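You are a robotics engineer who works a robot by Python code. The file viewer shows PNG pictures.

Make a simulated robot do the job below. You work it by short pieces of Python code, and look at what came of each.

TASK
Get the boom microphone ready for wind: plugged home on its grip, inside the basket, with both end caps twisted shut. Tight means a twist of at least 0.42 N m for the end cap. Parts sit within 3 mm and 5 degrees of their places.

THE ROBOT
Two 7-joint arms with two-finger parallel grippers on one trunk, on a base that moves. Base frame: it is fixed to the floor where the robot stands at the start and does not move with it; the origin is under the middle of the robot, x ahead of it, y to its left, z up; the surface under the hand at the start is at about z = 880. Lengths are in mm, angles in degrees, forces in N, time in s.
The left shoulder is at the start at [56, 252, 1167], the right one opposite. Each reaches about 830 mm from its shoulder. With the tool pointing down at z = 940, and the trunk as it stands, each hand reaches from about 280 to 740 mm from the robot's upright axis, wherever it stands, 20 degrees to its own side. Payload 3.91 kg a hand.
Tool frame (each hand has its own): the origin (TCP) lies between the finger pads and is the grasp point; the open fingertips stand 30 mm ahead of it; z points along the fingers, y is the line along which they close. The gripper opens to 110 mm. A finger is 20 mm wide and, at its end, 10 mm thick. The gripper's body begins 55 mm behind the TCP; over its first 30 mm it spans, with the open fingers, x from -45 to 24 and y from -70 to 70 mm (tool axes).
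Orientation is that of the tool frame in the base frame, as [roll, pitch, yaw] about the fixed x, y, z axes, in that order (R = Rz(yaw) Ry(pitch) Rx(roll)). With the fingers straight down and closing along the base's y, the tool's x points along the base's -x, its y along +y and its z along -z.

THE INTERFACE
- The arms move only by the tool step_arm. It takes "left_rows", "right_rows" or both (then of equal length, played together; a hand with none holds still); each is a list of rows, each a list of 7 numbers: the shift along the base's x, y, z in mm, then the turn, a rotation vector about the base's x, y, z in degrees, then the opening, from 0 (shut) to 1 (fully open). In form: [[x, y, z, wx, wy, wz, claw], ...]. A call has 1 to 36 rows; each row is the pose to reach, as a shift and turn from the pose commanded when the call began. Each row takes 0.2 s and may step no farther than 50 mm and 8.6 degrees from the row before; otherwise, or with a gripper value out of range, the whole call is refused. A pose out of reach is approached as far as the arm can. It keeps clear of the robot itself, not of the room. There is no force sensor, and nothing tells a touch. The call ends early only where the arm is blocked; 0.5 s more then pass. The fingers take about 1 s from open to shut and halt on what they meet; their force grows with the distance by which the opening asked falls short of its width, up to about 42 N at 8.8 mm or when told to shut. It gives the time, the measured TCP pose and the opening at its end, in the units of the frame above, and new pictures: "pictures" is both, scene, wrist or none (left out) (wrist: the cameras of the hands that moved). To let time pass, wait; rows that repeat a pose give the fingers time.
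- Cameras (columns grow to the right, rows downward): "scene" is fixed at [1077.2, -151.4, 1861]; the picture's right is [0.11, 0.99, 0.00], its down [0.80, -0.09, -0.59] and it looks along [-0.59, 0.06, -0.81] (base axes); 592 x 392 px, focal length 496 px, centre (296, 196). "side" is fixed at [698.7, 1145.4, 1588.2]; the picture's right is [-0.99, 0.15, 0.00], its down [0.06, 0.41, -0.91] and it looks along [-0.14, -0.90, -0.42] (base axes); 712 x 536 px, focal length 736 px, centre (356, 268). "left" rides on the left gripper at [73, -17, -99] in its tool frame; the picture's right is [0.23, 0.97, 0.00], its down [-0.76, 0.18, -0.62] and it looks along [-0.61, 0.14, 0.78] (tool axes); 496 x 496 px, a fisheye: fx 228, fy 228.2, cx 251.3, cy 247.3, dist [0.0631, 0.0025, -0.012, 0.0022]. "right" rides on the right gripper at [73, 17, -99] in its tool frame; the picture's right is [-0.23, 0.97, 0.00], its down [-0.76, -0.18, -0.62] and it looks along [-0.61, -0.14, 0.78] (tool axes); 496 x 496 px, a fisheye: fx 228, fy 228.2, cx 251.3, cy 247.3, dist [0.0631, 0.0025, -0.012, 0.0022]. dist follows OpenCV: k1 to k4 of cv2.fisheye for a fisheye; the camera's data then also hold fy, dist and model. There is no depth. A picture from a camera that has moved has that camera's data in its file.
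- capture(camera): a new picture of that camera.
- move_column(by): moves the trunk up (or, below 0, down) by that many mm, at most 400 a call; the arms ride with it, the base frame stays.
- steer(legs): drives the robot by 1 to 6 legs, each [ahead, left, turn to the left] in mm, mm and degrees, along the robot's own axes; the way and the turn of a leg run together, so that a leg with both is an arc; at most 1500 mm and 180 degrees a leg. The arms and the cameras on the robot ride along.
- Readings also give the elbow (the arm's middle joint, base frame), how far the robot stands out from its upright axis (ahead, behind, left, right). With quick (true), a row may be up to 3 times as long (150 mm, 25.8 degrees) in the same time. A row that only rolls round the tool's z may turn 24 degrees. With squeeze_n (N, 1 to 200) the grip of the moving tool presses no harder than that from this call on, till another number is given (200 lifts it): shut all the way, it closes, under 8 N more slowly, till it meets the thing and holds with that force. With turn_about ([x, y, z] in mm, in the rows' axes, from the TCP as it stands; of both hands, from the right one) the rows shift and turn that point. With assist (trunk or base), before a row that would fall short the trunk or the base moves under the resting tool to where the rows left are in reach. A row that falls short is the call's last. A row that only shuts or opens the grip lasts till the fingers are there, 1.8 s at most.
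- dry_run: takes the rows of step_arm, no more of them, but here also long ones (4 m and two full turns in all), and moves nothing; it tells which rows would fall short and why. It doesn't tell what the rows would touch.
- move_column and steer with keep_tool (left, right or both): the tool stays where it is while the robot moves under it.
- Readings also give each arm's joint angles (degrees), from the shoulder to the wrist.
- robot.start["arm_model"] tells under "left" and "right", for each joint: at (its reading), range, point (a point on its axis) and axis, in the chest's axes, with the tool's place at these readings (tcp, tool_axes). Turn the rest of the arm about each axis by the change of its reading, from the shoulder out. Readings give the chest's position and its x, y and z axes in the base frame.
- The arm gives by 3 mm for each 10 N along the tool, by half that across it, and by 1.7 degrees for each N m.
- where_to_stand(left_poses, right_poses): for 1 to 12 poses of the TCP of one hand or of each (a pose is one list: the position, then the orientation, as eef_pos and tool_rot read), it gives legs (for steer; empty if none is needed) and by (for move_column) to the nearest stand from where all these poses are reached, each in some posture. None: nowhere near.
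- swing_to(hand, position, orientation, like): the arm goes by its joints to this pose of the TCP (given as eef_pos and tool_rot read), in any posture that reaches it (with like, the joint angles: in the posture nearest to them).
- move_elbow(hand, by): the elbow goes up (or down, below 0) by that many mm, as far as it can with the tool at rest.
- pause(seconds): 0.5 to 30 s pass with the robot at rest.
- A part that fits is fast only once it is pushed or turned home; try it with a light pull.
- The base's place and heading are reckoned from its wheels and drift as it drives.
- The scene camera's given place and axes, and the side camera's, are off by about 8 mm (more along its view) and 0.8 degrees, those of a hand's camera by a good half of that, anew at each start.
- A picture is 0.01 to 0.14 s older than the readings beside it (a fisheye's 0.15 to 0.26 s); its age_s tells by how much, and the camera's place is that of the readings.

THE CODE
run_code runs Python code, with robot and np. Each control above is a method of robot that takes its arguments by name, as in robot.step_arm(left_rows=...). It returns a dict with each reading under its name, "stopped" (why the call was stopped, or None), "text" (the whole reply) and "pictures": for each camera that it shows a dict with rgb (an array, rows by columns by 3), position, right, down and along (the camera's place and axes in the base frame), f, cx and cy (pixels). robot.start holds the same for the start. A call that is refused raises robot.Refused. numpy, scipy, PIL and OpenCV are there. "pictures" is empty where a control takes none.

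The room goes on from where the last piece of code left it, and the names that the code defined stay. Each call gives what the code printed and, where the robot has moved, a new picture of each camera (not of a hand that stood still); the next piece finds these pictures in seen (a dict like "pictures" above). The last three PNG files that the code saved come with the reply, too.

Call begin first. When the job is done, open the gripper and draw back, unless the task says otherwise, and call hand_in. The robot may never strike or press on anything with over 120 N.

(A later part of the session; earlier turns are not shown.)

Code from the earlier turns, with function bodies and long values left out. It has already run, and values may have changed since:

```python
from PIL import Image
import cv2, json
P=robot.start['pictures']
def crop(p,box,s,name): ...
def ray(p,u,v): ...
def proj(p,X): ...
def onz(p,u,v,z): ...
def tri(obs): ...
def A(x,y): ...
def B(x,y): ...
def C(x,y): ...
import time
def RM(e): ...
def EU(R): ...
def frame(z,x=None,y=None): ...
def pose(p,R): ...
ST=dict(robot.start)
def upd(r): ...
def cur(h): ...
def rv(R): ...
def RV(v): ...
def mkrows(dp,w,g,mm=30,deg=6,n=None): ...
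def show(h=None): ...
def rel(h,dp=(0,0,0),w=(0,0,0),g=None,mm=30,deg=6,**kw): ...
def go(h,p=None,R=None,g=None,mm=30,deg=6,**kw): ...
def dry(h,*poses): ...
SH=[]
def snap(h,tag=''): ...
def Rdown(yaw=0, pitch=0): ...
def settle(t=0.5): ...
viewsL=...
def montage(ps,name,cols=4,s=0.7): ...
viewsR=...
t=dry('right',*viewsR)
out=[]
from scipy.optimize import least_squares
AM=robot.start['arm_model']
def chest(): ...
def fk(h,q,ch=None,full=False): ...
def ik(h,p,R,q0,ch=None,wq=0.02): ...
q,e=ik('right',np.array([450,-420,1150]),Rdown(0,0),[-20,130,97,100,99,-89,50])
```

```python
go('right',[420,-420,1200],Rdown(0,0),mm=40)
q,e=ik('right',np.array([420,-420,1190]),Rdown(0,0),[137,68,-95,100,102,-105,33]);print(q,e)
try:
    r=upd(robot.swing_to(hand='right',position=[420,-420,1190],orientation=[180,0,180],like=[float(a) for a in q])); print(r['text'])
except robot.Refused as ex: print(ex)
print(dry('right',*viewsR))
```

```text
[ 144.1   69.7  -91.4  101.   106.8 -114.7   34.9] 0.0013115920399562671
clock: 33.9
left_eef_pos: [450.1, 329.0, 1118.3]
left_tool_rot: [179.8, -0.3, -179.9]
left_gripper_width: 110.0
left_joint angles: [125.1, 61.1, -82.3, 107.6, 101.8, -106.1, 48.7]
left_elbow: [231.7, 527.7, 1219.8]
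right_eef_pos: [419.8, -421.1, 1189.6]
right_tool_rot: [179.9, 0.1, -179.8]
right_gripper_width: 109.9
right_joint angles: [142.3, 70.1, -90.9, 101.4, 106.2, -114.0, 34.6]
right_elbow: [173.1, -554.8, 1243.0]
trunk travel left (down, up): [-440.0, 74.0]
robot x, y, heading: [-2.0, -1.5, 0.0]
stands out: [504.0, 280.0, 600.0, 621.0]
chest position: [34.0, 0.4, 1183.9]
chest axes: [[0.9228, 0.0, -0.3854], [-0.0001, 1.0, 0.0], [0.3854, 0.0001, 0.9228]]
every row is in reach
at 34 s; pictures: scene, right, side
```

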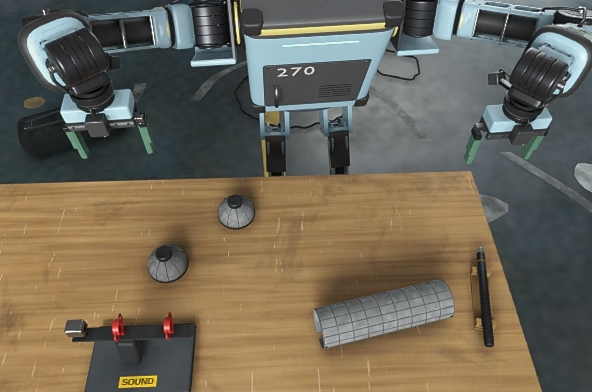

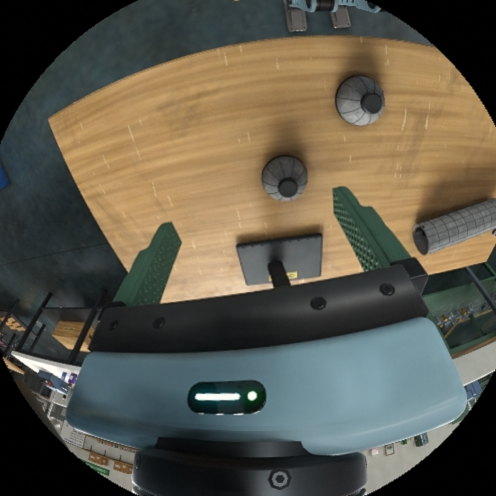

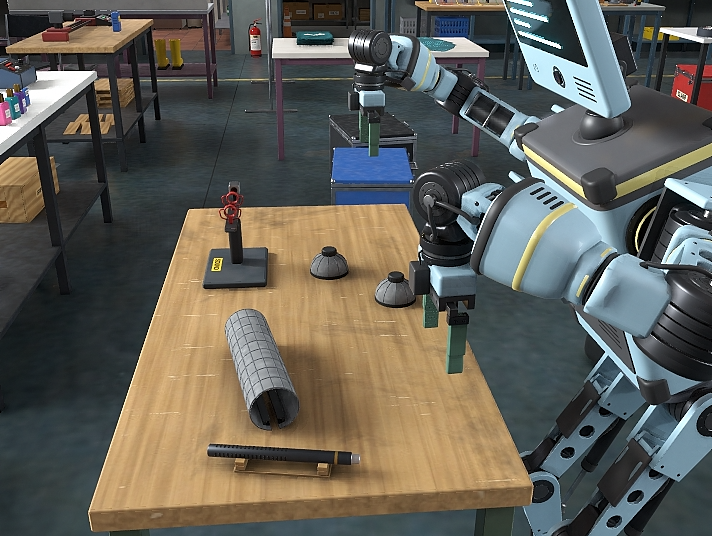

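```python
out=[]
for p,R in viewsR:
    r=go('right',p,R,mm=40,deg=8)
    if r['stopped']: break
    settle(); pp,RR_=cur('right'); print(pp-p,rv(RR_@R.T),np.array(ST['right_joint angles']))
    out.append(snap('right','cal'))
montage(out,'a.png')
go('right',[450,-330,1150],Rdown(0,0),mm=40,deg=8); settle(); snap('right','cal');
```

```text
[ 1.4 -0.5 -0.7] [-0.  -0.1 -0. ] [124.7  42.6 -97.1  90.2  99.3 -91.5  47.3]
[ 0.1 -0.2 -0.7] [-0.  -0.1 -0. ] [121.1  27.8 -96.4  91.9  98.  -87.7  63.6]
[-0.9  1.   1.8] [-0.2  0.2 -0.2] [120.4  24.7 -94.8  90.2  97.6 -89.1  15.2]
[ 0.4  0.5 -0.3] [ 0.  -0.1  0.1] [119.1  20.5 -92.5  91.6  96.5 -89.7 -19.1]
[-0.5 -1.2 -0.3] [ 0.2 -0.1 -0.1] [115.8  37.8 -90.7 116.2  78.9 -69.3  36.1]
[-0.3  1.3  0.9] [0.2 0.1 0.1] [117.3  30.6 -92.6 109.7  69.8 -83.9  80.6]
[-0.5  0.3 -0.2] [-0.5  0.4 -0.2] [114.6  27.5 -85.8  91.1  92.7 -95.8 108.8]
[ 0.4 -0.1  0.8] [0.3 0.  0.1] [ 125.7   17.7 -104.5   86.1   93.9 -103.5   85.1]
[-0.4  0.6 -0.5] [-0.  -0.3  0.1] [111.7  28.2 -84.7  81.  115.7 -84.6  49.2]
at 57 s; pictures: scene, right, side, a.png
```

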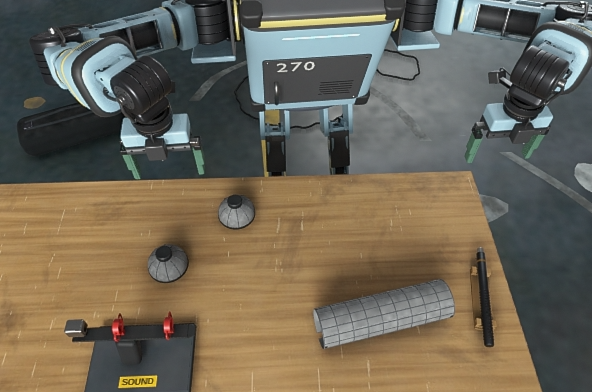

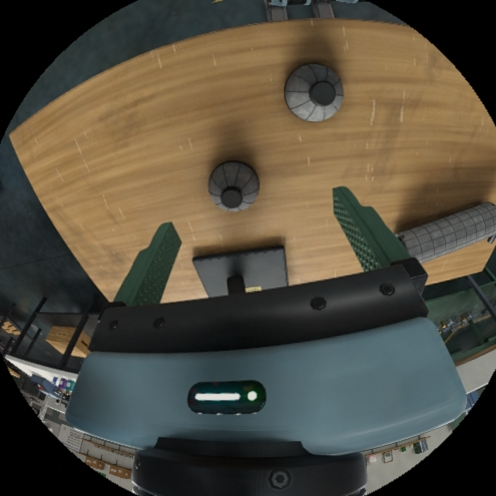

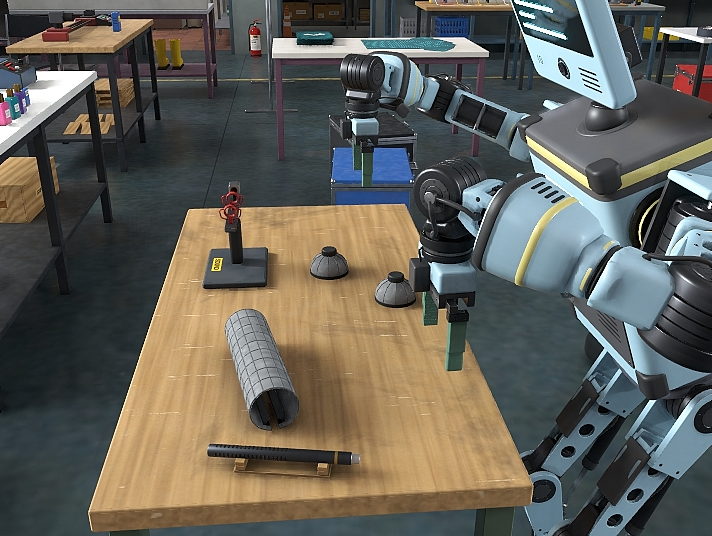

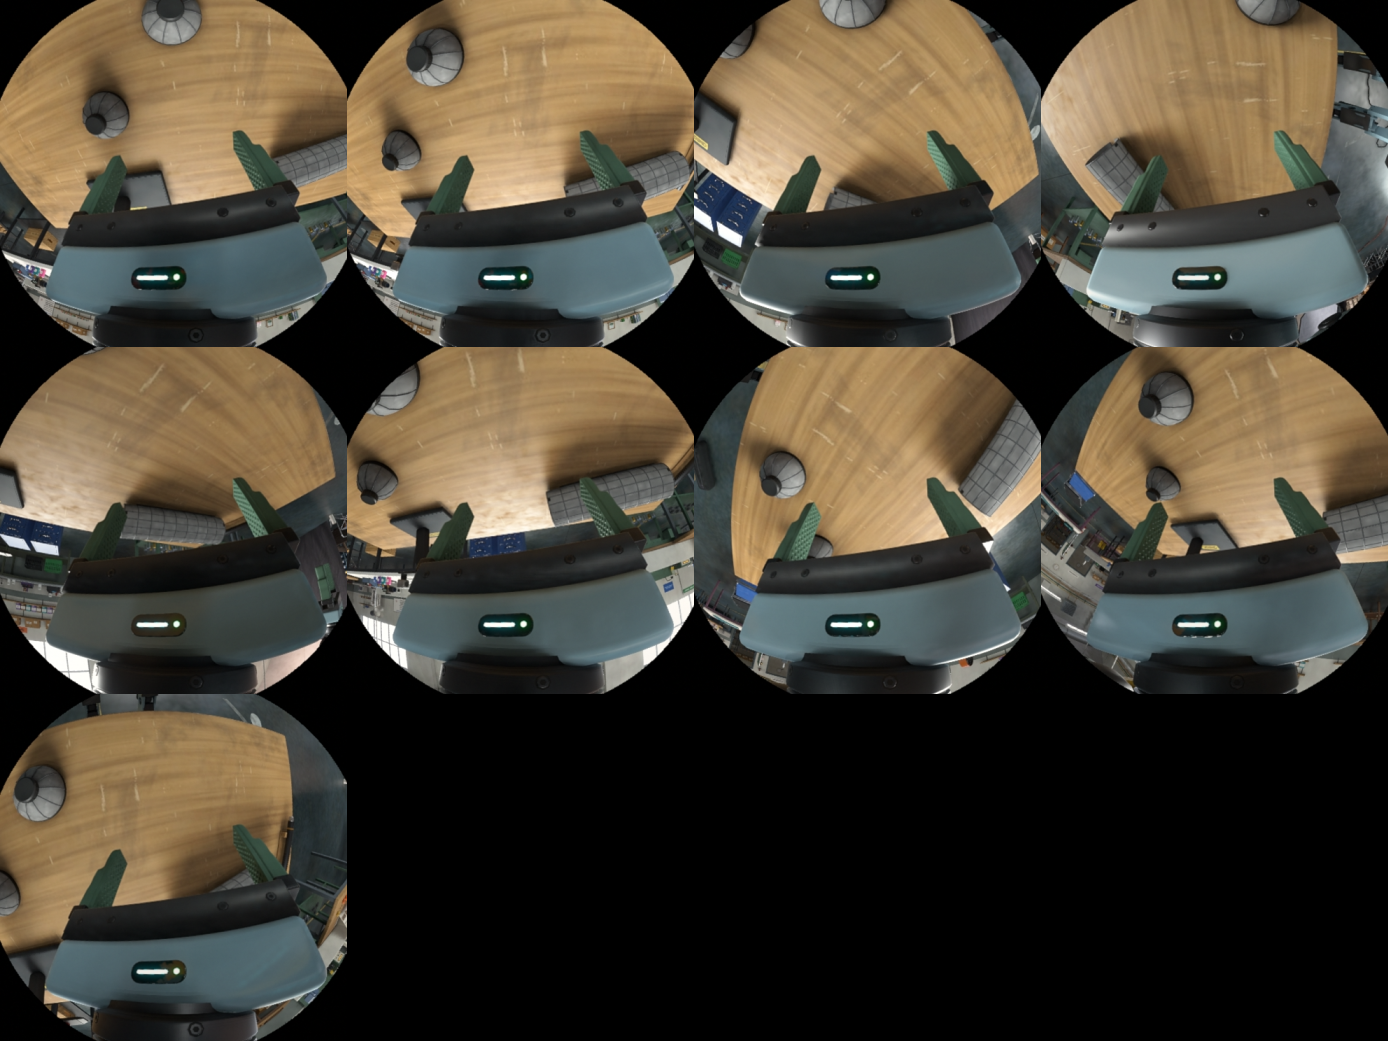

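```python
import copy
def camR(p): return np.stack([p['right'],p['down'],p['along']],1)
def orth(R):
    u,s,vt=np.linalg.svd(R); return u@vt
def withpose(p,c,R):
    q=dict(p);q['position']=np.array(c);q['right'],q['down'],q['along']=R[:,0],R[:,1],R[:,2];return q
# nominal mounts
MN={}
for h in('left','right'):
    L=[]
    for p in SH:
        if p['cam']==h:
            tp,tR=p[h+'_pose']; L.append(np.r_[tR.T@(p['position']-tp),rv(tR.T@orth(camR(p)))])
    L=np.array(L);print(h,L.mean(0),L.std(0).round(2).tolist()); MN[h]=(L.mean(0)[:3],RV(L.mean(0)[3:]))
X0,Y0,NX,NY=230,-860,720,1260
gx,gy=np.meshgrid(np.arange(NX)+X0,np.arange(NY)+Y0,indexing='ij')
def woodmask(p):
    hsv=cv2.cvtColor(p['rgb'],cv2.COLOR_RGB2HSV)
    m=((hsv[...,0]>=8)&(hsv[...,0]<=26)&(hsv[...,1]>45)&(hsv[...,2]>60)).astype(np.uint8)
    m=cv2.morphologyEx(m,cv2.MORPH_CLOSE,np.ones((3,3),np.uint8))
    if p.get('model')=='fisheye': m[310:]=0
    return cv2.erode(m,np.ones((7,7),np.uint8),borderValue=0)
def ortho(p,z):
    uv=proj(p,np.stack([gx.ravel(),gy.ravel(),np.full(gx.size,z)],1)).astype(np.float32)
    mx=uv[:,0].reshape(gx.shape);my=uv[:,1].reshape(gx.shape)
    g=p['rgb'].astype(np.float32); g=np.log(g[...,1]+g[...,2]+10)
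    im=cv2.remap(g,mx,my,cv2.INTER_CUBIC); m=cv2.remap(woodmask(p),mx,my,cv2.INTER_NEAREST).astype(np.float32)
    J=np.stack([np.stack([np.gradient(mx,axis=0),np.gradient(mx,axis=1)],-1),np.stack([np.gradient(my,axis=0),np.gradient(my,axis=1)],-1)],-1)
    fro=(J**2).sum((-1,-2));det=np.abs(J[...,0,0]*J[...,1,1]-J[...,0,1]*J[...,1,0])
    smin=np.sqrt(np.maximum((fro-np.sqrt(np.maximum(fro**2-4*det**2,0)))/2,0))
    m*=(smin>(0.3 if p.get('model')=='fisheye' else 0.15))
    lo=cv2.GaussianBlur(im*m,(0,0),5)/(cv2.GaussianBlur(m,(0,0),5)+1e-4)
    hp=cv2.GaussianBlur((im-lo)*m,(0,0),1.0)
    return hp,m
O=[ortho(p,876) for p in SH]
def vis(hp): return np.clip(128+hp*1200,0,255).astype(np.uint8)
Image.fromarray(np.vstack([vis(O[9][0])[:500],vis(O[12][0])[:500]])).save('a.png')
```

```text
left [ 74.3 -18.2 -97.7 -32.5 -25.9  73.8] [1.17, 0.93, 0.9, 0.04, 0.08, 0.06]
right [ 73.3  17.7 -99.1 -27.4 -34.5  98.8] [0.84, 0.54, 0.76, 0.1, 0.1, 0.09]
at 57 s; pictures: a.png
```

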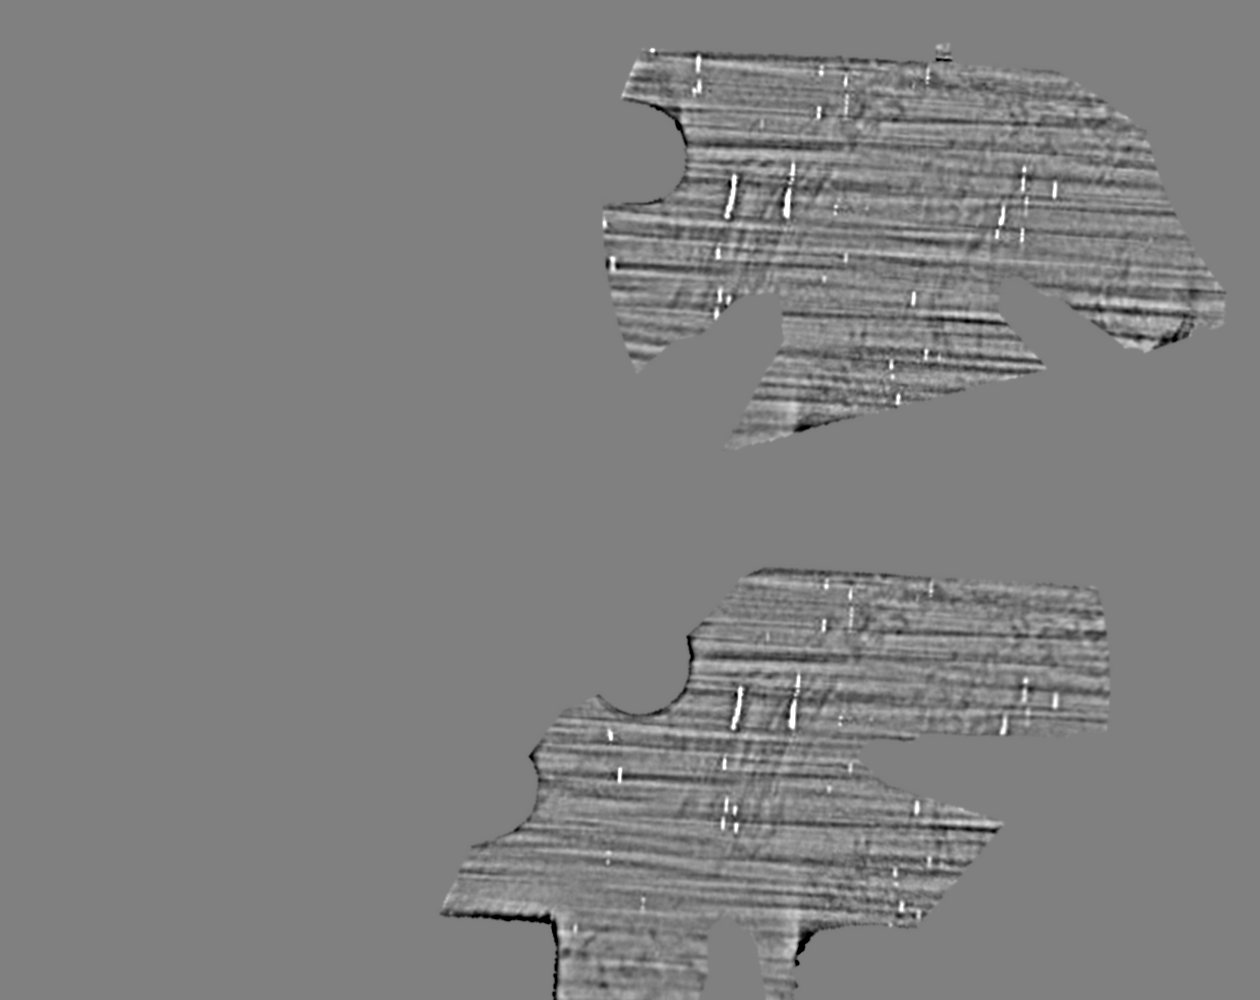

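```python
def corners(hp,m,n=120,half=20):
    mm=cv2.erode(m.astype(np.uint8),np.ones((2*half+1,2*half+1),np.uint8),borderValue=0)
    c=cv2.goodFeaturesToTrack(hp,n,0.004,18,mask=mm,blockSize=15)
    return [] if c is None else c[:,0].astype(int)
def matchpair(Oa,Ob,cs,S=22,half=20,thr=0.7):
    out=[]
    for (j,i) in cs:
        if i-half-S<0 or j-half-S<0 or i+half+S+1>NX or j+half+S+1>NY: continue
        if Ob[1][i,j]==0: continue
        T=Oa[0][i-half:i+half+1,j-half:j+half+1]
        W=Ob[0][i-half-S:i+half+S+1,j-half-S:j+half+S+1]
        r=cv2.matchTemplate(W,T,cv2.TM_CCOEFF_NORMED)
        a,b=np.unravel_index(np.argmax(r),r.shape)
        if r[a,b]<thr or a in(0,2*S) or b in(0,2*S): continue
        ii,jj=i+a-S,j+b-S
        if Ob[1][ii-half:ii+half+1,jj-half:jj+half+1].mean()<0.97: continue
        r2=r.copy();r2[max(0,a-4):a+5,max(0,b-4):b+5]=-1
        if r2.max()>r[a,b]-0.08: continue
        da=0.5*(r[a-1,b]-r[a+1,b])/(r[a-1,b]-2*r[a,b]+r[a+1,b]);db=0.5*(r[a,b-1]-r[a,b+1])/(r[a,b-1]-2*r[a,b]+r[a,b+1])
        out.append((i+X0,j+Y0,ii+da+X0,jj+db+Y0))
    return np.array(out)
def camray(p,X):
    d=(X-p['position'])@orth(camR(p)); return d/np.linalg.norm(d,axis=1)[:,None]
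def allmatches(V,z,S=22):
    O=[ortho(p,z) for p in V];CS=[corners(*o) for o in O];M=[]
    for a in range(len(V)):
        for b in range(a+1,len(V)):
            m=matchpair(O[a],O[b],CS[a],S)
            if len(m)>=2:
                zz=np.full((len(m),1),z)
                M.append((a,b,camray(V[a],np.hstack([m[:,:2],zz])),camray(V[b],np.hstack([m[:,2:],zz]))))
    return M
CALV=[p for p in SH if p['tag']=='cal']
t0=time.time();M=allmatches(CALV,876);print(len(M),sum(len(m[2]) for m in M),time.time()-t0)
def corr(p,mc,pv=np.zeros(6)):
    R=orth(camR(p)); return p['position']+R@mc[:3]+pv[:3], RV(pv[3:])@R@RV(mc[3:])
def BA(V,M,sp=0.8,sr=0.15):
    n=len(V)
    def f(x):
        z=x[12];PC=[corr(p,x[:6] if p['cam']=='left' else x[6:12],x[13+6*i:19+6*i]) for i,p in enumerate(V)]
        res=[]
        for a,b,da,db in M:
            Q=[]
            for (c,R),d in((PC[a],da),(PC[b],db)):
                w=d@R.T;Q.append(c[:2]+w[:,:2]*((z-c[2])/w[:,2])[:,None])
            e=(Q[0]-Q[1]).ravel()/0.7; res.append(np.sign(e)*np.sqrt(np.log1p(e**2)))
        pv=x[13:].reshape(n,6)/np.array([sp]*3+[sr]*3)
        return np.concatenate(res+[pv.ravel(),x[:12]/np.array(([4]*3+[0.5]*3)*2)])
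    x=np.zeros(13+6*n);x[12]=876
    s=least_squares(f,x,max_nfev=40); return s
s=BA(CALV,M);x=s.x
np.set_printoptions(precision=2,suppress=True)
print(x[:6],x[6:12],x[12]);print(x[13:].reshape(-1,6));print(np.median(np.abs(s.fun)),time.time()-t0)
```

```text
190 9268 11.144549369812012
[ 0.28  4.93  4.18 -0.24 -0.25 -0.1 ] [ 2.06 -1.21 -4.86 -0.17 -0.23 -0.1 ] 881.0023165644416
[[-0.67 -0.2   0.48 -0.06  0.2  -0.05]
 [-0.03  1.52 -0.7  -0.05  0.05 -0.06]
 [ 0.64 -0.05  0.86 -0.04  0.06 -0.06]
 [ 0.98  0.45  0.59  0.07 -0.01  0.07]
 [-0.22  0.97  0.47 -0.05 -0.   -0.01]
 [ 0.21  0.33 -0.4  -0.06 -0.09  0.04]
 [ 0.64 -0.87  0.14  0.1  -0.04  0.01]
 [-0.47  0.22 -0.6   0.04 -0.12 -0.04]
 [ 0.81  0.99 -1.17  0.14 -0.09  0.  ]
 [-0.12 -0.47  0.41 -0.13  0.13  0.03]
 [ 0.89  1.64  0.16 -0.01  0.02 -0.01]
 [-0.98  0.98 -0.03  0.01  0.    0.08]
 [-0.74 -0.53  0.6   0.05 -0.05 -0.04]
 [-0.78 -0.55 -0.31 -0.1   0.02  0.04]
 [-0.26  0.51  0.65  0.07  0.01  0.07]
 [-1.04 -1.92 -0.74  0.06 -0.15 -0.05]
 [-1.06 -0.76 -0.    0.05 -0.01 -0.03]
 [ 0.4  -0.82  0.57  0.   -0.02 -0.02]
 [ 0.49 -1.74 -0.69 -0.03  0.05  0.06]
 [ 1.31  0.31 -0.29 -0.11 -0.02  0.04]]
0.12295522964297649 31.000431776046753
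at 57 s; pictures: none, as the robot has not moved
```

```python
ZT=x[12];MC={'left':x[:6].copy(),'right':x[6:12].copy()}
V2=[withpose(p,*corr(p,MC[p['cam']],x[13+6*i:19+6*i])) for i,p in enumerate(CALV)]
for h in('left','right'):
    L=[];L2=[]
    for p,p0 in zip(V2,CALV):
        if p['cam']==h:
            tp,tR=p[h+'_pose']; L.append(np.r_[tR.T@(p['position']-tp),rv(tR.T@camR(p))])
            L2.append(np.r_[tR.T@(p0['position']-tp)])
    L=np.array(L);print(h,L.mean(0),L.std(0));print(np.hstack([L[:,:3]-L[:,:3].mean(0),np.array(L2)-np.mean(L2,0)]))
```

```text
left [ 68.07 -16.46 -97.49 -32.57 -26.26  73.7 ] [0.84 0.62 0.64 0.12 0.1  0.06]
[[ 0.27  0.39 -0.21 -0.43  0.59  0.27]
 [ 0.57 -0.43  0.15  1.18 -0.36  1.01]
 [ 0.08 -1.19  0.43  0.34 -2.21  1.02]
 [-1.65  0.08 -1.06 -2.65  0.31 -0.6 ]
 [-0.42 -0.3  -0.37 -0.69 -0.66 -0.69]
 [-0.12  0.12 -0.19  0.5   1.   -0.33]
 [ 1.72  1.25  1.42  1.51  0.78  0.83]
 [-0.21  0.11 -0.37  0.67  0.01 -1.84]
 [-0.23 -0.05  0.2  -0.42  0.55  0.34]]
right [  76.69   20.59 -102.12  -27.26  -34.8    98.72] [0.69 1.04 0.49 0.07 0.1  0.07]
[[-0.43  1.84 -0.45 -0.45  0.33 -1.17]
 [-0.06  1.38  0.99  0.85 -0.27  1.13]
 [ 0.61  0.82 -0.13 -0.35 -0.17 -0.17]
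 [-0.34  0.12  0.45 -1.22 -0.09  1.04]
 [-0.67 -0.24 -0.25 -1.21 -1.01 -0.57]
 [-0.92 -0.39  0.67 -0.46 -0.93  1.17]
 [ 1.09 -1.25  0.15 -0.15  0.68 -0.09]
 [ 0.42 -1.26 -0.54  0.22  0.06 -0.56]
 [ 0.98 -0.19 -0.6   1.69  0.62 -0.44]
 [ 0.26 -1.46  0.03  0.71  0.43  0.26]
 [-0.94  0.64 -0.31  0.38  0.35 -0.6 ]]
at 57 s; pictures: none, as the robot has not moved
```

```python
MT={}
for h in('left','right'):
    L=[];Lr=[]
    for p in V2:
        if p['cam']==h:
            tp,tR=p[h+'_pose']; L.append(tR.T@(p['position']-tp)); Lr.append(tR.T@camR(p))
    MT[h]=(np.mean(L,0),orth(np.mean(Lr,0)))
MAPS=np.zeros((NX,NY),np.float32);MAPW=np.zeros((NX,NY),np.float32)
def addmap(p):
    global MAPS,MAPW,MAP
    hp,m=ortho(p,ZT)
    m=cv2.erode(m,np.ones((7,7),np.uint8))
    d=np.sqrt((gx-p['position'][0])**2+(gy-p['position'][1])**2+(ZT-p['position'][2])**2)
    w=(m*(250/d)**4).astype(np.float32)
    MAPS+=hp*w;MAPW+=w
    MAP=((MAPS/np.maximum(MAPW,1e-6)).astype(np.float32),(MAPW>0).astype(np.float32))
for p in V2: addmap(p)
DR=[np.eye(3),np.zeros(3)]  # reading frame -> world
def prior(p):
    if p['cam'] in MC:
        h=p['cam'];c,R=corr(p,MC[h]);tp,tR=p[h+'_pose']
        c=(c+tp+tR@MT[h][0])/2; R=orth(R+tR@MT[h][1])
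        return withpose(p,DR[0]@c+DR[1],DR[0]@R)
    return withpose(p,p['position'],orth(camR(p)))
def loc(p0,S=10,sp=0.7,sr=0.12,verbose=True,start=None,thr=0.65):
    p=start or prior(p0);c0=p['position'];R0=camR(p);xx=np.zeros(6);n=0;rms=0
    for it in range(2):
        o=ortho(p,ZT);cs=corners(*o,n=200);m=matchpair(o,MAP,cs,S if it==0 else 5,thr=thr)
        n=len(m)
        if n<4: break
        d=camray(p,np.hstack([m[:,:2],np.full((n,1),ZT)]))
        def g(xx):
            c=c0+xx[:3];w=d@(RV(xx[3:])@R0).T
            return (c[:2]+w[:,:2]*((ZT-c[2])/w[:,2])[:,None]-m[:,2:]).ravel()
        def f(xx):
            e=g(xx)/0.4; return np.r_[np.sign(e)*np.sqrt(np.log1p(e**2)),xx[:3]/sp,xx[3:]/sr]
        if it==0: xx=least_squares(lambda xx:np.r_[g(xx),xx[:3]/sp*0.3,xx[3:]/sr*0.3],xx,loss='soft_l1').x
        xx=least_squares(f,xx).x;rms=np.median(np.abs(g(xx)))
        p=withpose(p,c0+xx[:3],RV(xx[3:])@R0)
    if verbose: print('loc',p0.get('id'),p0['cam'],'n',n,'d',xx,'med',round(rms,2))
    p['n']=n
    if p['cam'] in MT:
        tR=camR(p)@MT[p['cam']][1].T; p['tool']=(p['position']-tR@MT[p['cam']][0],tR)
    return p
def toolcam(p):
    return withpose(p,MT[p['cam']][0],MT[p['cam']][1])
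def draw(p,box,s,lines=(),name=None,col=(0,255,255),gamma=1.0,pts=()):
    rgb=p['rgb']
    if gamma!=1: rgb=(255*(rgb/255.)**gamma).astype(np.uint8)
    im=np.array(Image.fromarray(rgb).crop(box).resize((int((box[2]-box[0])*s),int((box[3]-box[1])*s)),Image.BICUBIC))
    for L in lines:
        c=col
        if isinstance(L,tuple): L,c=L
        uv=(proj(p,L)+OFF-np.array(box[:2]))*s-0.5
        cv2.polylines(im,[np.round(uv*16).astype(np.int32)],False,c,1,cv2.LINE_AA,4)
    for X in pts:
        uv=((proj(p,X)+OFF-np.array(box[:2]))*s-0.5)[0]; cv2.circle(im,tuple(np.round(uv*16).astype(int)),48,(255,0,255),1,cv2.LINE_AA,4)
    if name: Image.fromarray(im).save(name)
    return im
OFF=0.5
def seg(a,b,n=12): return np.linspace(np.array(a,float),np.array(b,float),n)
def fingers(w):
    L=[]
    for sg in(-1,1):
        y=sg*w/2; L+=[seg([10,y,30],[-10,y,30]),seg([10,y,30],[10,y,-30]),seg([-10,y,30],[-10,y,-30]),seg([10,y,30],[10,y+10*sg,30])]
    return L
a=draw(toolcam(CALV[3]),(80,150,420,320),3.5,fingers(110));b=draw(toolcam(CALV[12]),(80,150,420,320),3.5,fingers(110))
Image.fromarray(np.vstack([a,b])).save('a.png')
Image.fromarray(vis(MAP[0])).save('b.png')
for nm in('scene','side'):
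    p=dict(P[nm]);p['cam']=nm; globals()[nm+'C']=loc(p,S=30,sp=8,sr=0.8,thr=0.5)
```

```text
loc None scene n 163 d [-8.51  2.33 -4.07  0.2  -0.06  0.44] med 0.09
loc None side n 135 d [-3.57  2.69  1.34 -0.16  0.48  0.03] med 0.14
at 57 s; pictures: a.png, b.png
```

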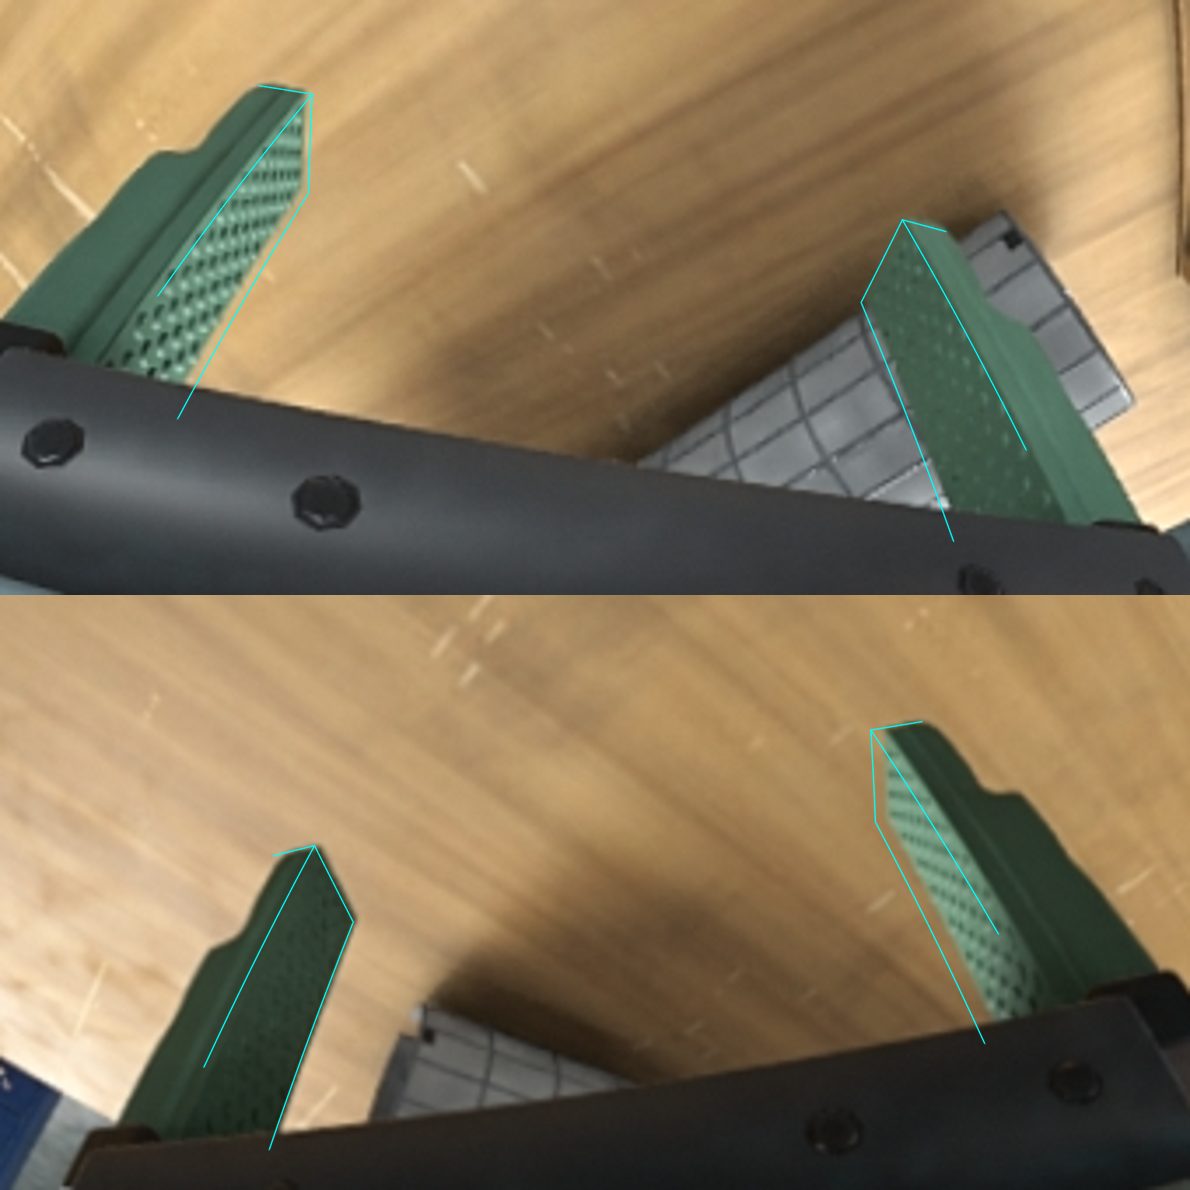

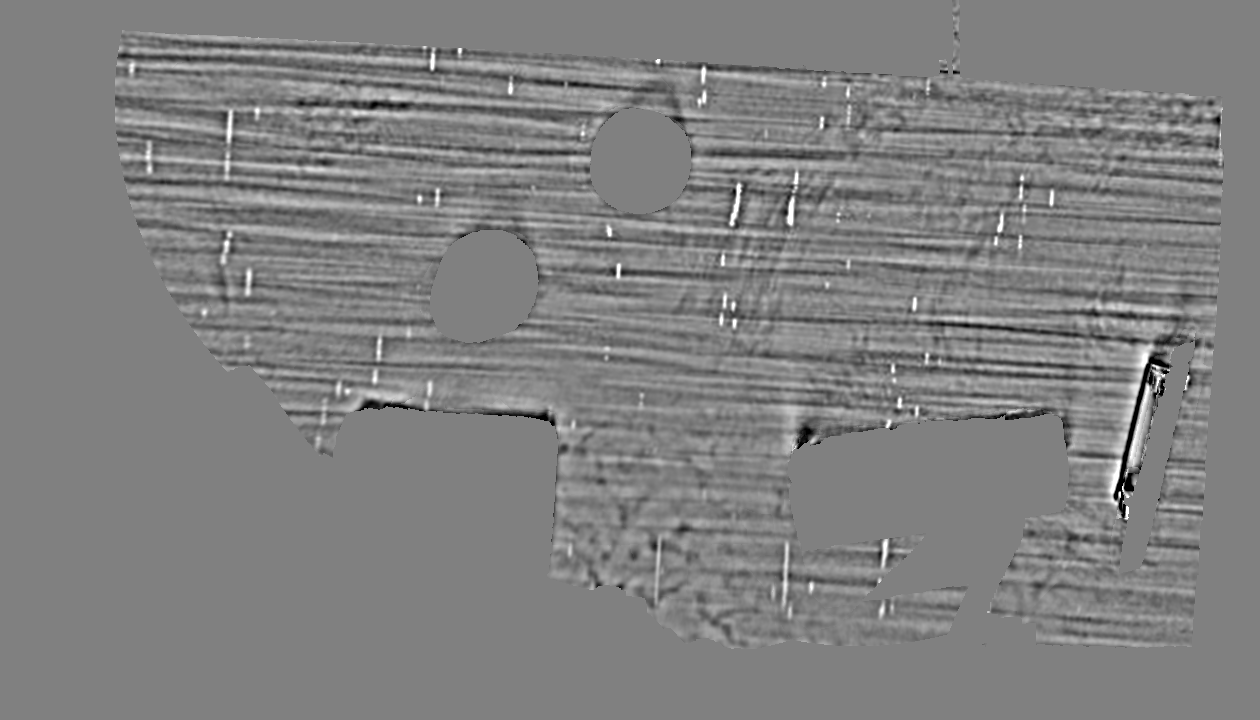

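```python
np.set_printoptions(precision=1,suppress=True)
def fix(nm):
    p=dict(robot.capture(camera=nm)['pictures'][nm]);C_=globals()[nm+'C'];p['cam']=nm
    return withpose(p,C_['position'],camR(C_))
def onplane(p,u,v,n,d0):
    o,d=ray(p,u,v);n=np.array(n,float); return o+d*(d0-o@n)/(d@n)
sc,sd=sceneC,sideC
def A(x,y): return (sc,40+x/4-.5,170+y/4-.5)
def B(x,y): return (sd,180+x/4-.5,160+y/4-.5)
def C(x,y): return (sd,180+x/4-.5,290+y/4-.5)
print('cap1 knob',tri([A(779,122),B(864,460)]))
print('cap2 knob',tri([A(493,327),B(597,357)]))
print('lyre near',tri([A(512,622),B(200,205)]))
print('lyre far',tri([A(310,630),B(210,152)]))
print('socket',tri([A(182,638),B(215,122)]))
print('rail tip',tri([A(620,640),B(202,275)]))
print('mic plug',tri([(sc,480,247),C(720,676)]))
print('mic tip',tri([(sc,488.5,345),C(112,640)]))
s1=fix('side');s2=fix('scene')
draw(s1,(480,230,712,536),3,name='a.png');draw(s2,(220,0,420,200),4,name='b.png');
```

```text
cap1 knob (array([ 393.8, -220. ,  937. ]), [0.1, 0.1])
cap2 knob (array([ 515.3, -374.3,  938.2]), [0.7, 0.7])
lyre near (array([ 729.9, -329.4, 1055.6]), [0.0, 0.0])
lyre far (array([ 724.8, -413.5, 1055.6]), [0.3, 0.3])
socket (array([ 722.3, -466.7, 1054.9]), [0.7, 0.7])
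rail tip (array([ 731.3, -288.4, 1031.7]), [1.1, 1.1])
mic plug (array([554.2, 315.8, 906. ]), [1.3, 1.3])
mic tip (array([769.6, 262.8, 904.5]), [0.8, 0.8])
at 57 s; pictures: a.png, b.png
```

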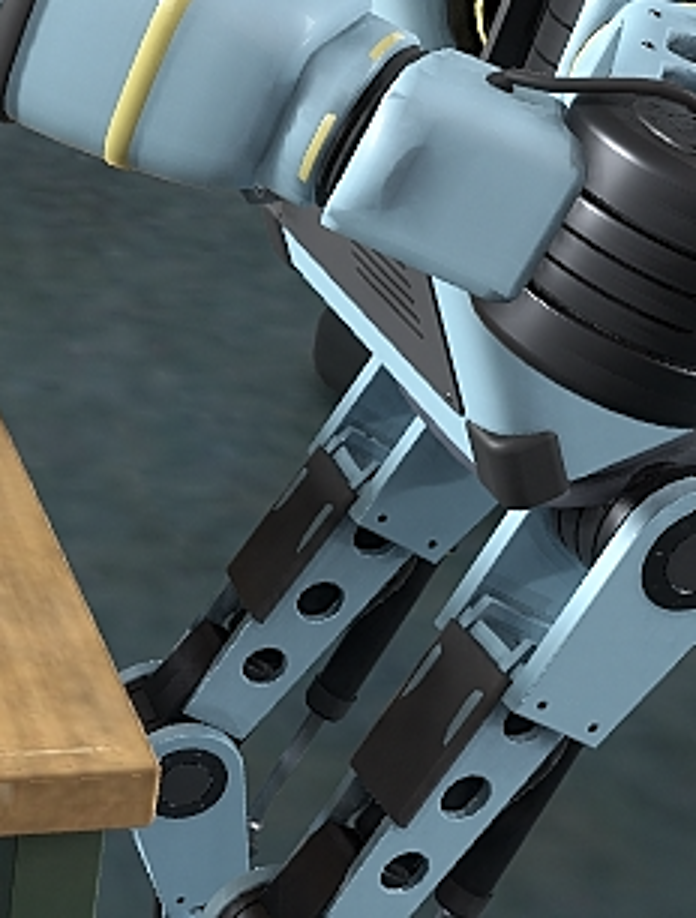

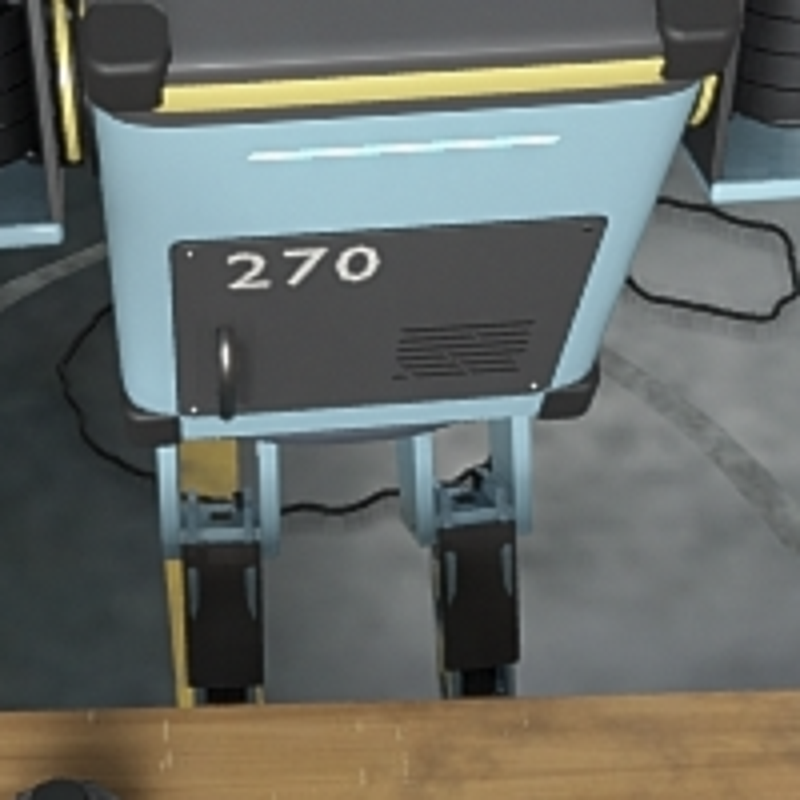

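```python
def a_(x,y): return (s1,480+x/3-.5,230+y/3-.5)
def b_(x,y): return (s2,220+x/4-.5,y/4-.5)
print('trunk low corner',tri([a_(478,470),b_(545,412)]))
print('pad top',tri([a_(457,622),b_(437,527)]),'pad bottom',tri([a_(353,770),b_(443,670)]))
print('knee',onplane(s1,480+190/3,230+780/3,[0,1,0],-60))
mic_plug=np.array([554.2,315.8,905.5]);mic_tip=np.array([769.6,262.8,905.5]);md=(mic_tip-mic_plug)/np.linalg.norm(mic_tip-mic_plug);myaw=np.degrees(np.arctan2(md[1],md[0]));print(myaw,np.linalg.norm(mic_tip-mic_plug))
vs=[([690,285,1000],Rdown(myaw,10)),([680,215,1000],Rdown(-90,25))]
print(dry('left',*vs))
```

```text
trunk low corner (array([ 21.5, 133.8, 858.2]), [0.8, 0.8])
pad top (array([-26.8,  71. , 694.5]), [0.9, 0.9]) pad bottom (array([ 29.7,  74.6, 581.9]), [1.0, 1.0])
knee [ 75.5 -60.  460.1]
-13.82324898621506 221.8246154059553
every row is in reach
at 57 s; pictures: scene, side
```

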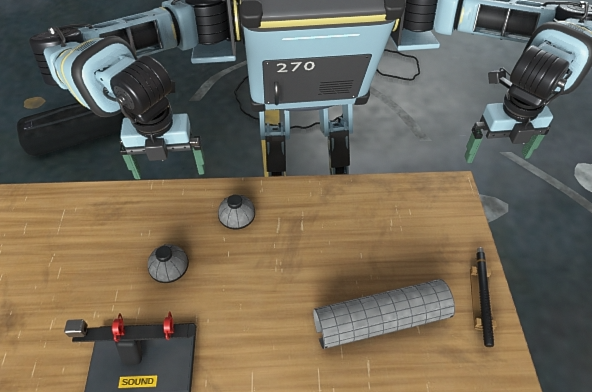

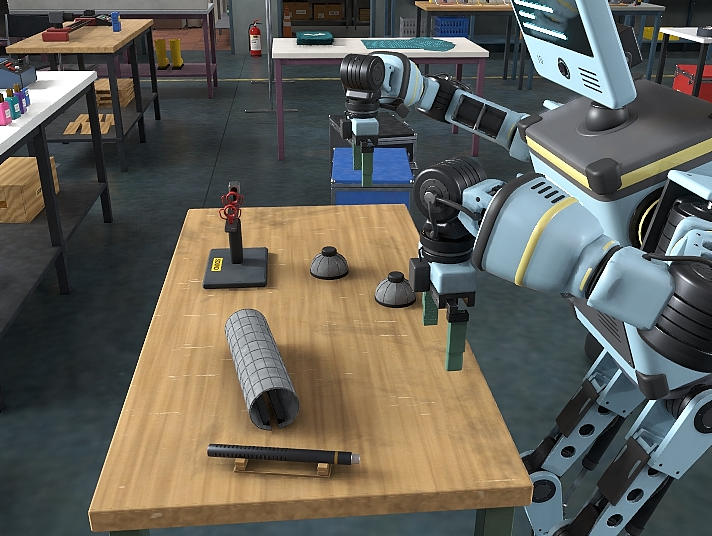

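```python
go('left',[640,290,1060],Rdown(myaw,10),mm=40,deg=8)
go('left',*vs[0]);settle();v1=loc(snap('left','mic'))
go('left',*vs[1]);settle();v2=loc(snap('left','basket'))
go('left',[670,240,985],Rdown(-85,45));settle();v3=loc(snap('left','basket'))
draw(v1,(130,0,400,290),3.5,name='a.png');draw(v2,(130,40,400,290),4,name='b.png',gamma=0.6);draw(v3,(150,100,350,290),5,name='c.png',gamma=0.6);
```

```text
loc 20 left n 27 d [-0.4 -0.2 -0.4 -0.1  0.2 -0.1] med 0.11
loc 21 left n 51 d [-1.8 -1.6 -0.4 -0.   0.1 -0.1] med 0.1
loc 22 left n 26 d [-1.6 -1.9  0.8 -0.1  0.  -0. ] med 0.09
at 65 s; pictures: scene, left, side, a.png, b.png, c.png
```

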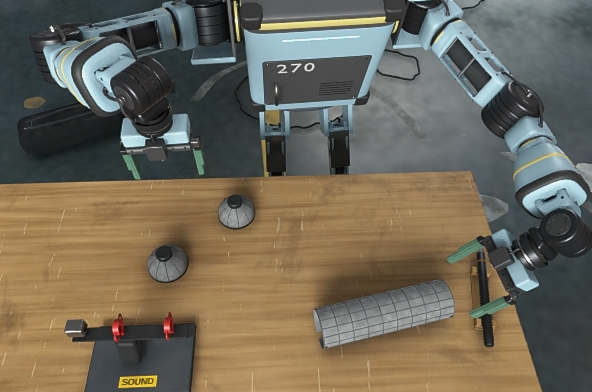

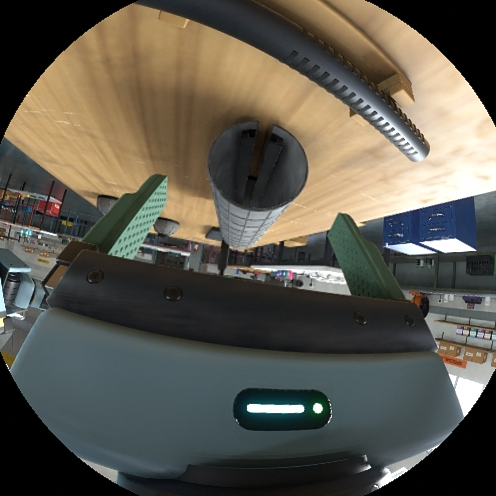

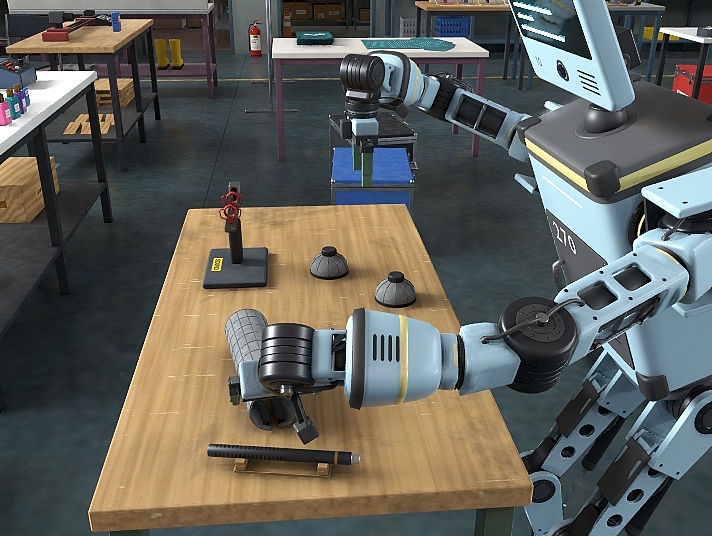

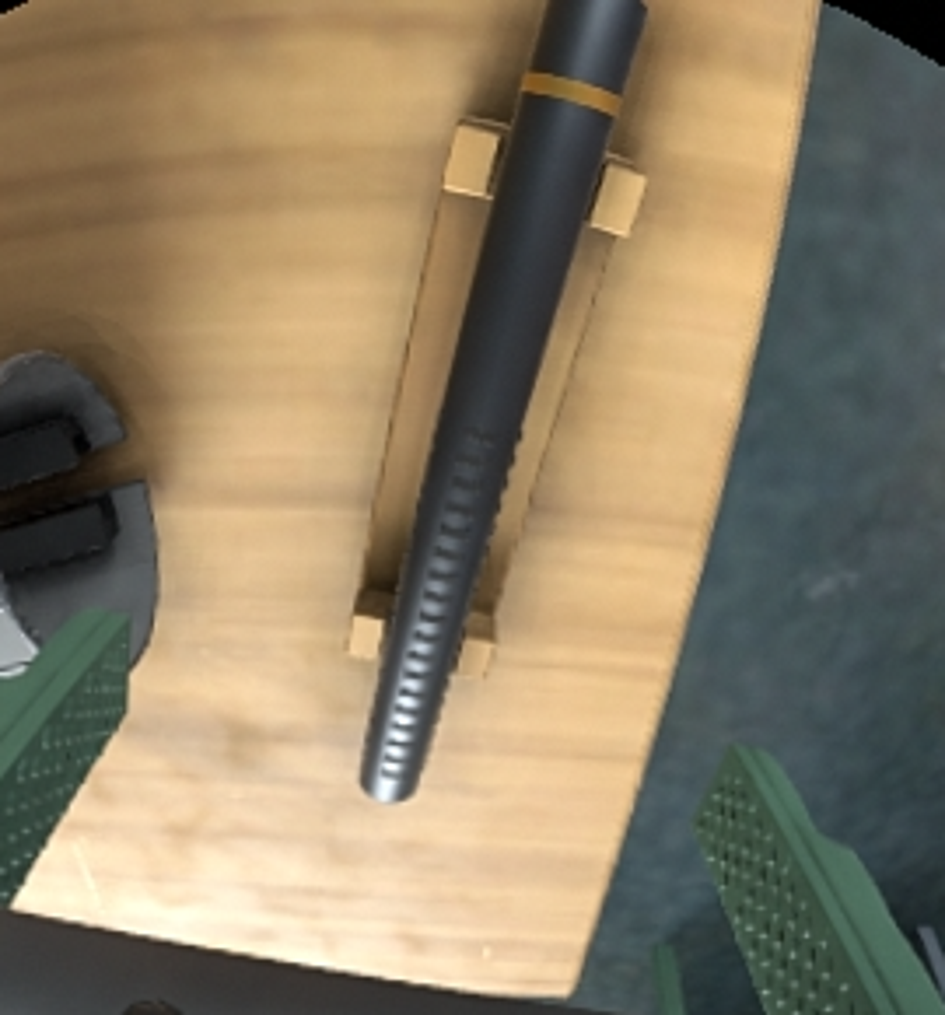

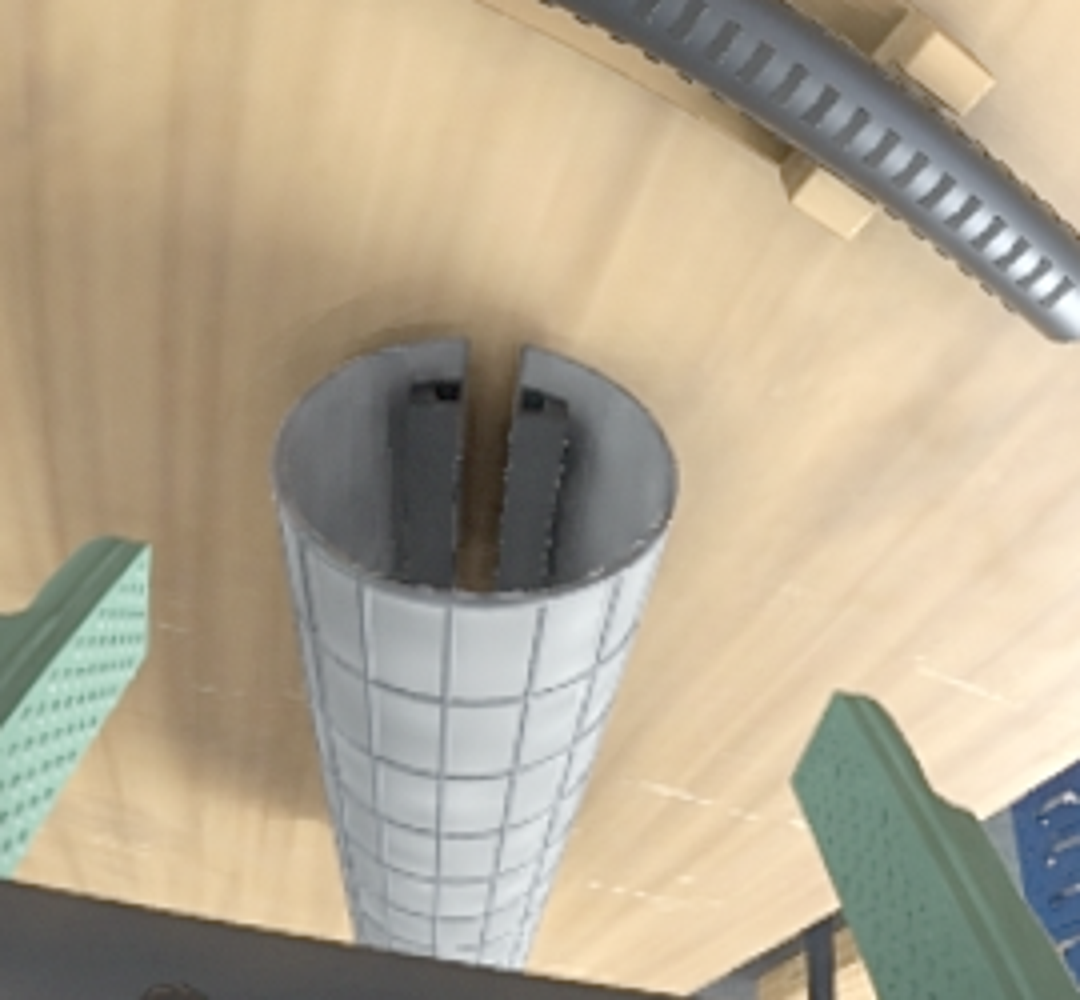

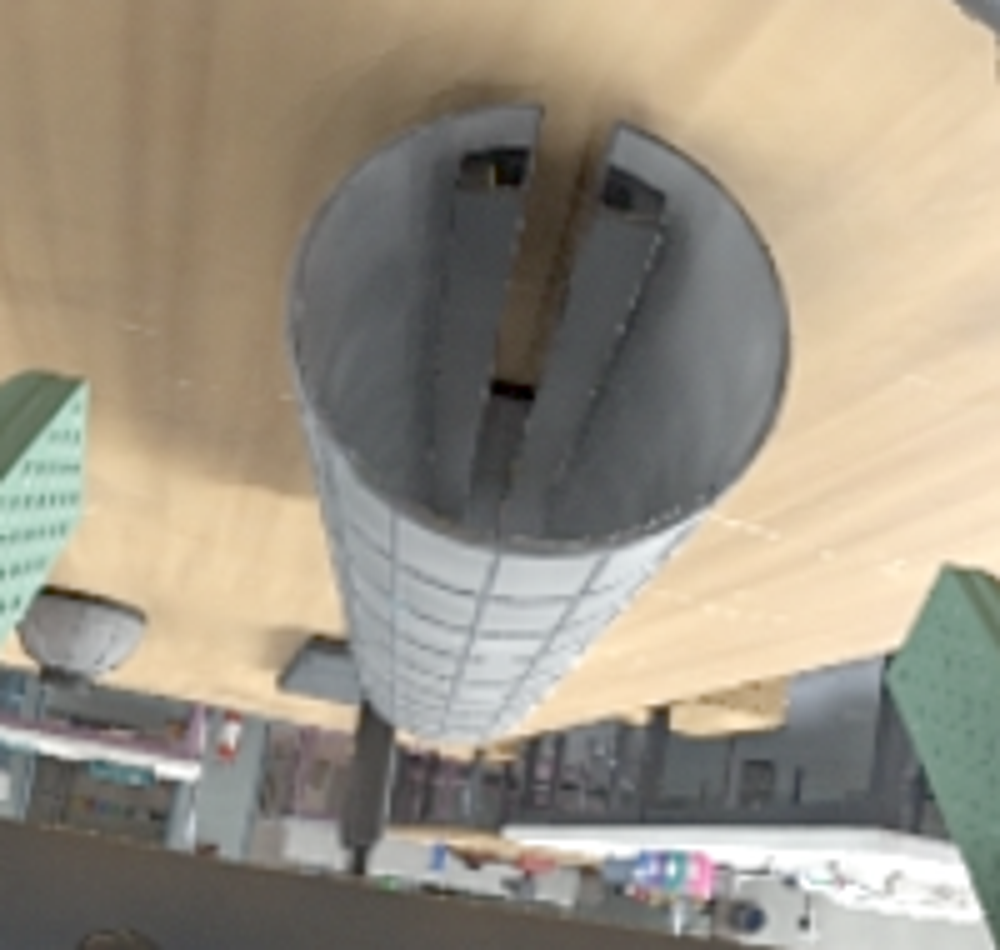

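```python
go('left',[640,260,1080],Rdown(-60,20),mm=40,deg=8)
go('left',[430,250,1170],Rdown(0,0),mm=40,deg=8)
go('right',[430,-280,1170],Rdown(0,0),mm=40,deg=8)
settle()
for uv in[(120,95),(125,130),(20,125),(30,152)]: print(onz(sc,*uv,60))
print(ST['stands out'])
pr=snap('right');pl=snap('left')
draw(pr,(60,0,440,150),3,name='a.png',gamma=0.7);
```

```text
[-993.2 -869.4   60. ]
[-732.8 -816.9   60. ]
[ -818.4 -1343.3    60. ]
[ -629.4 -1254.9    60. ]
[480.0, 280.0, 564.0, 580.0]
at 70 s; pictures: scene, right, left, side, a.png
```

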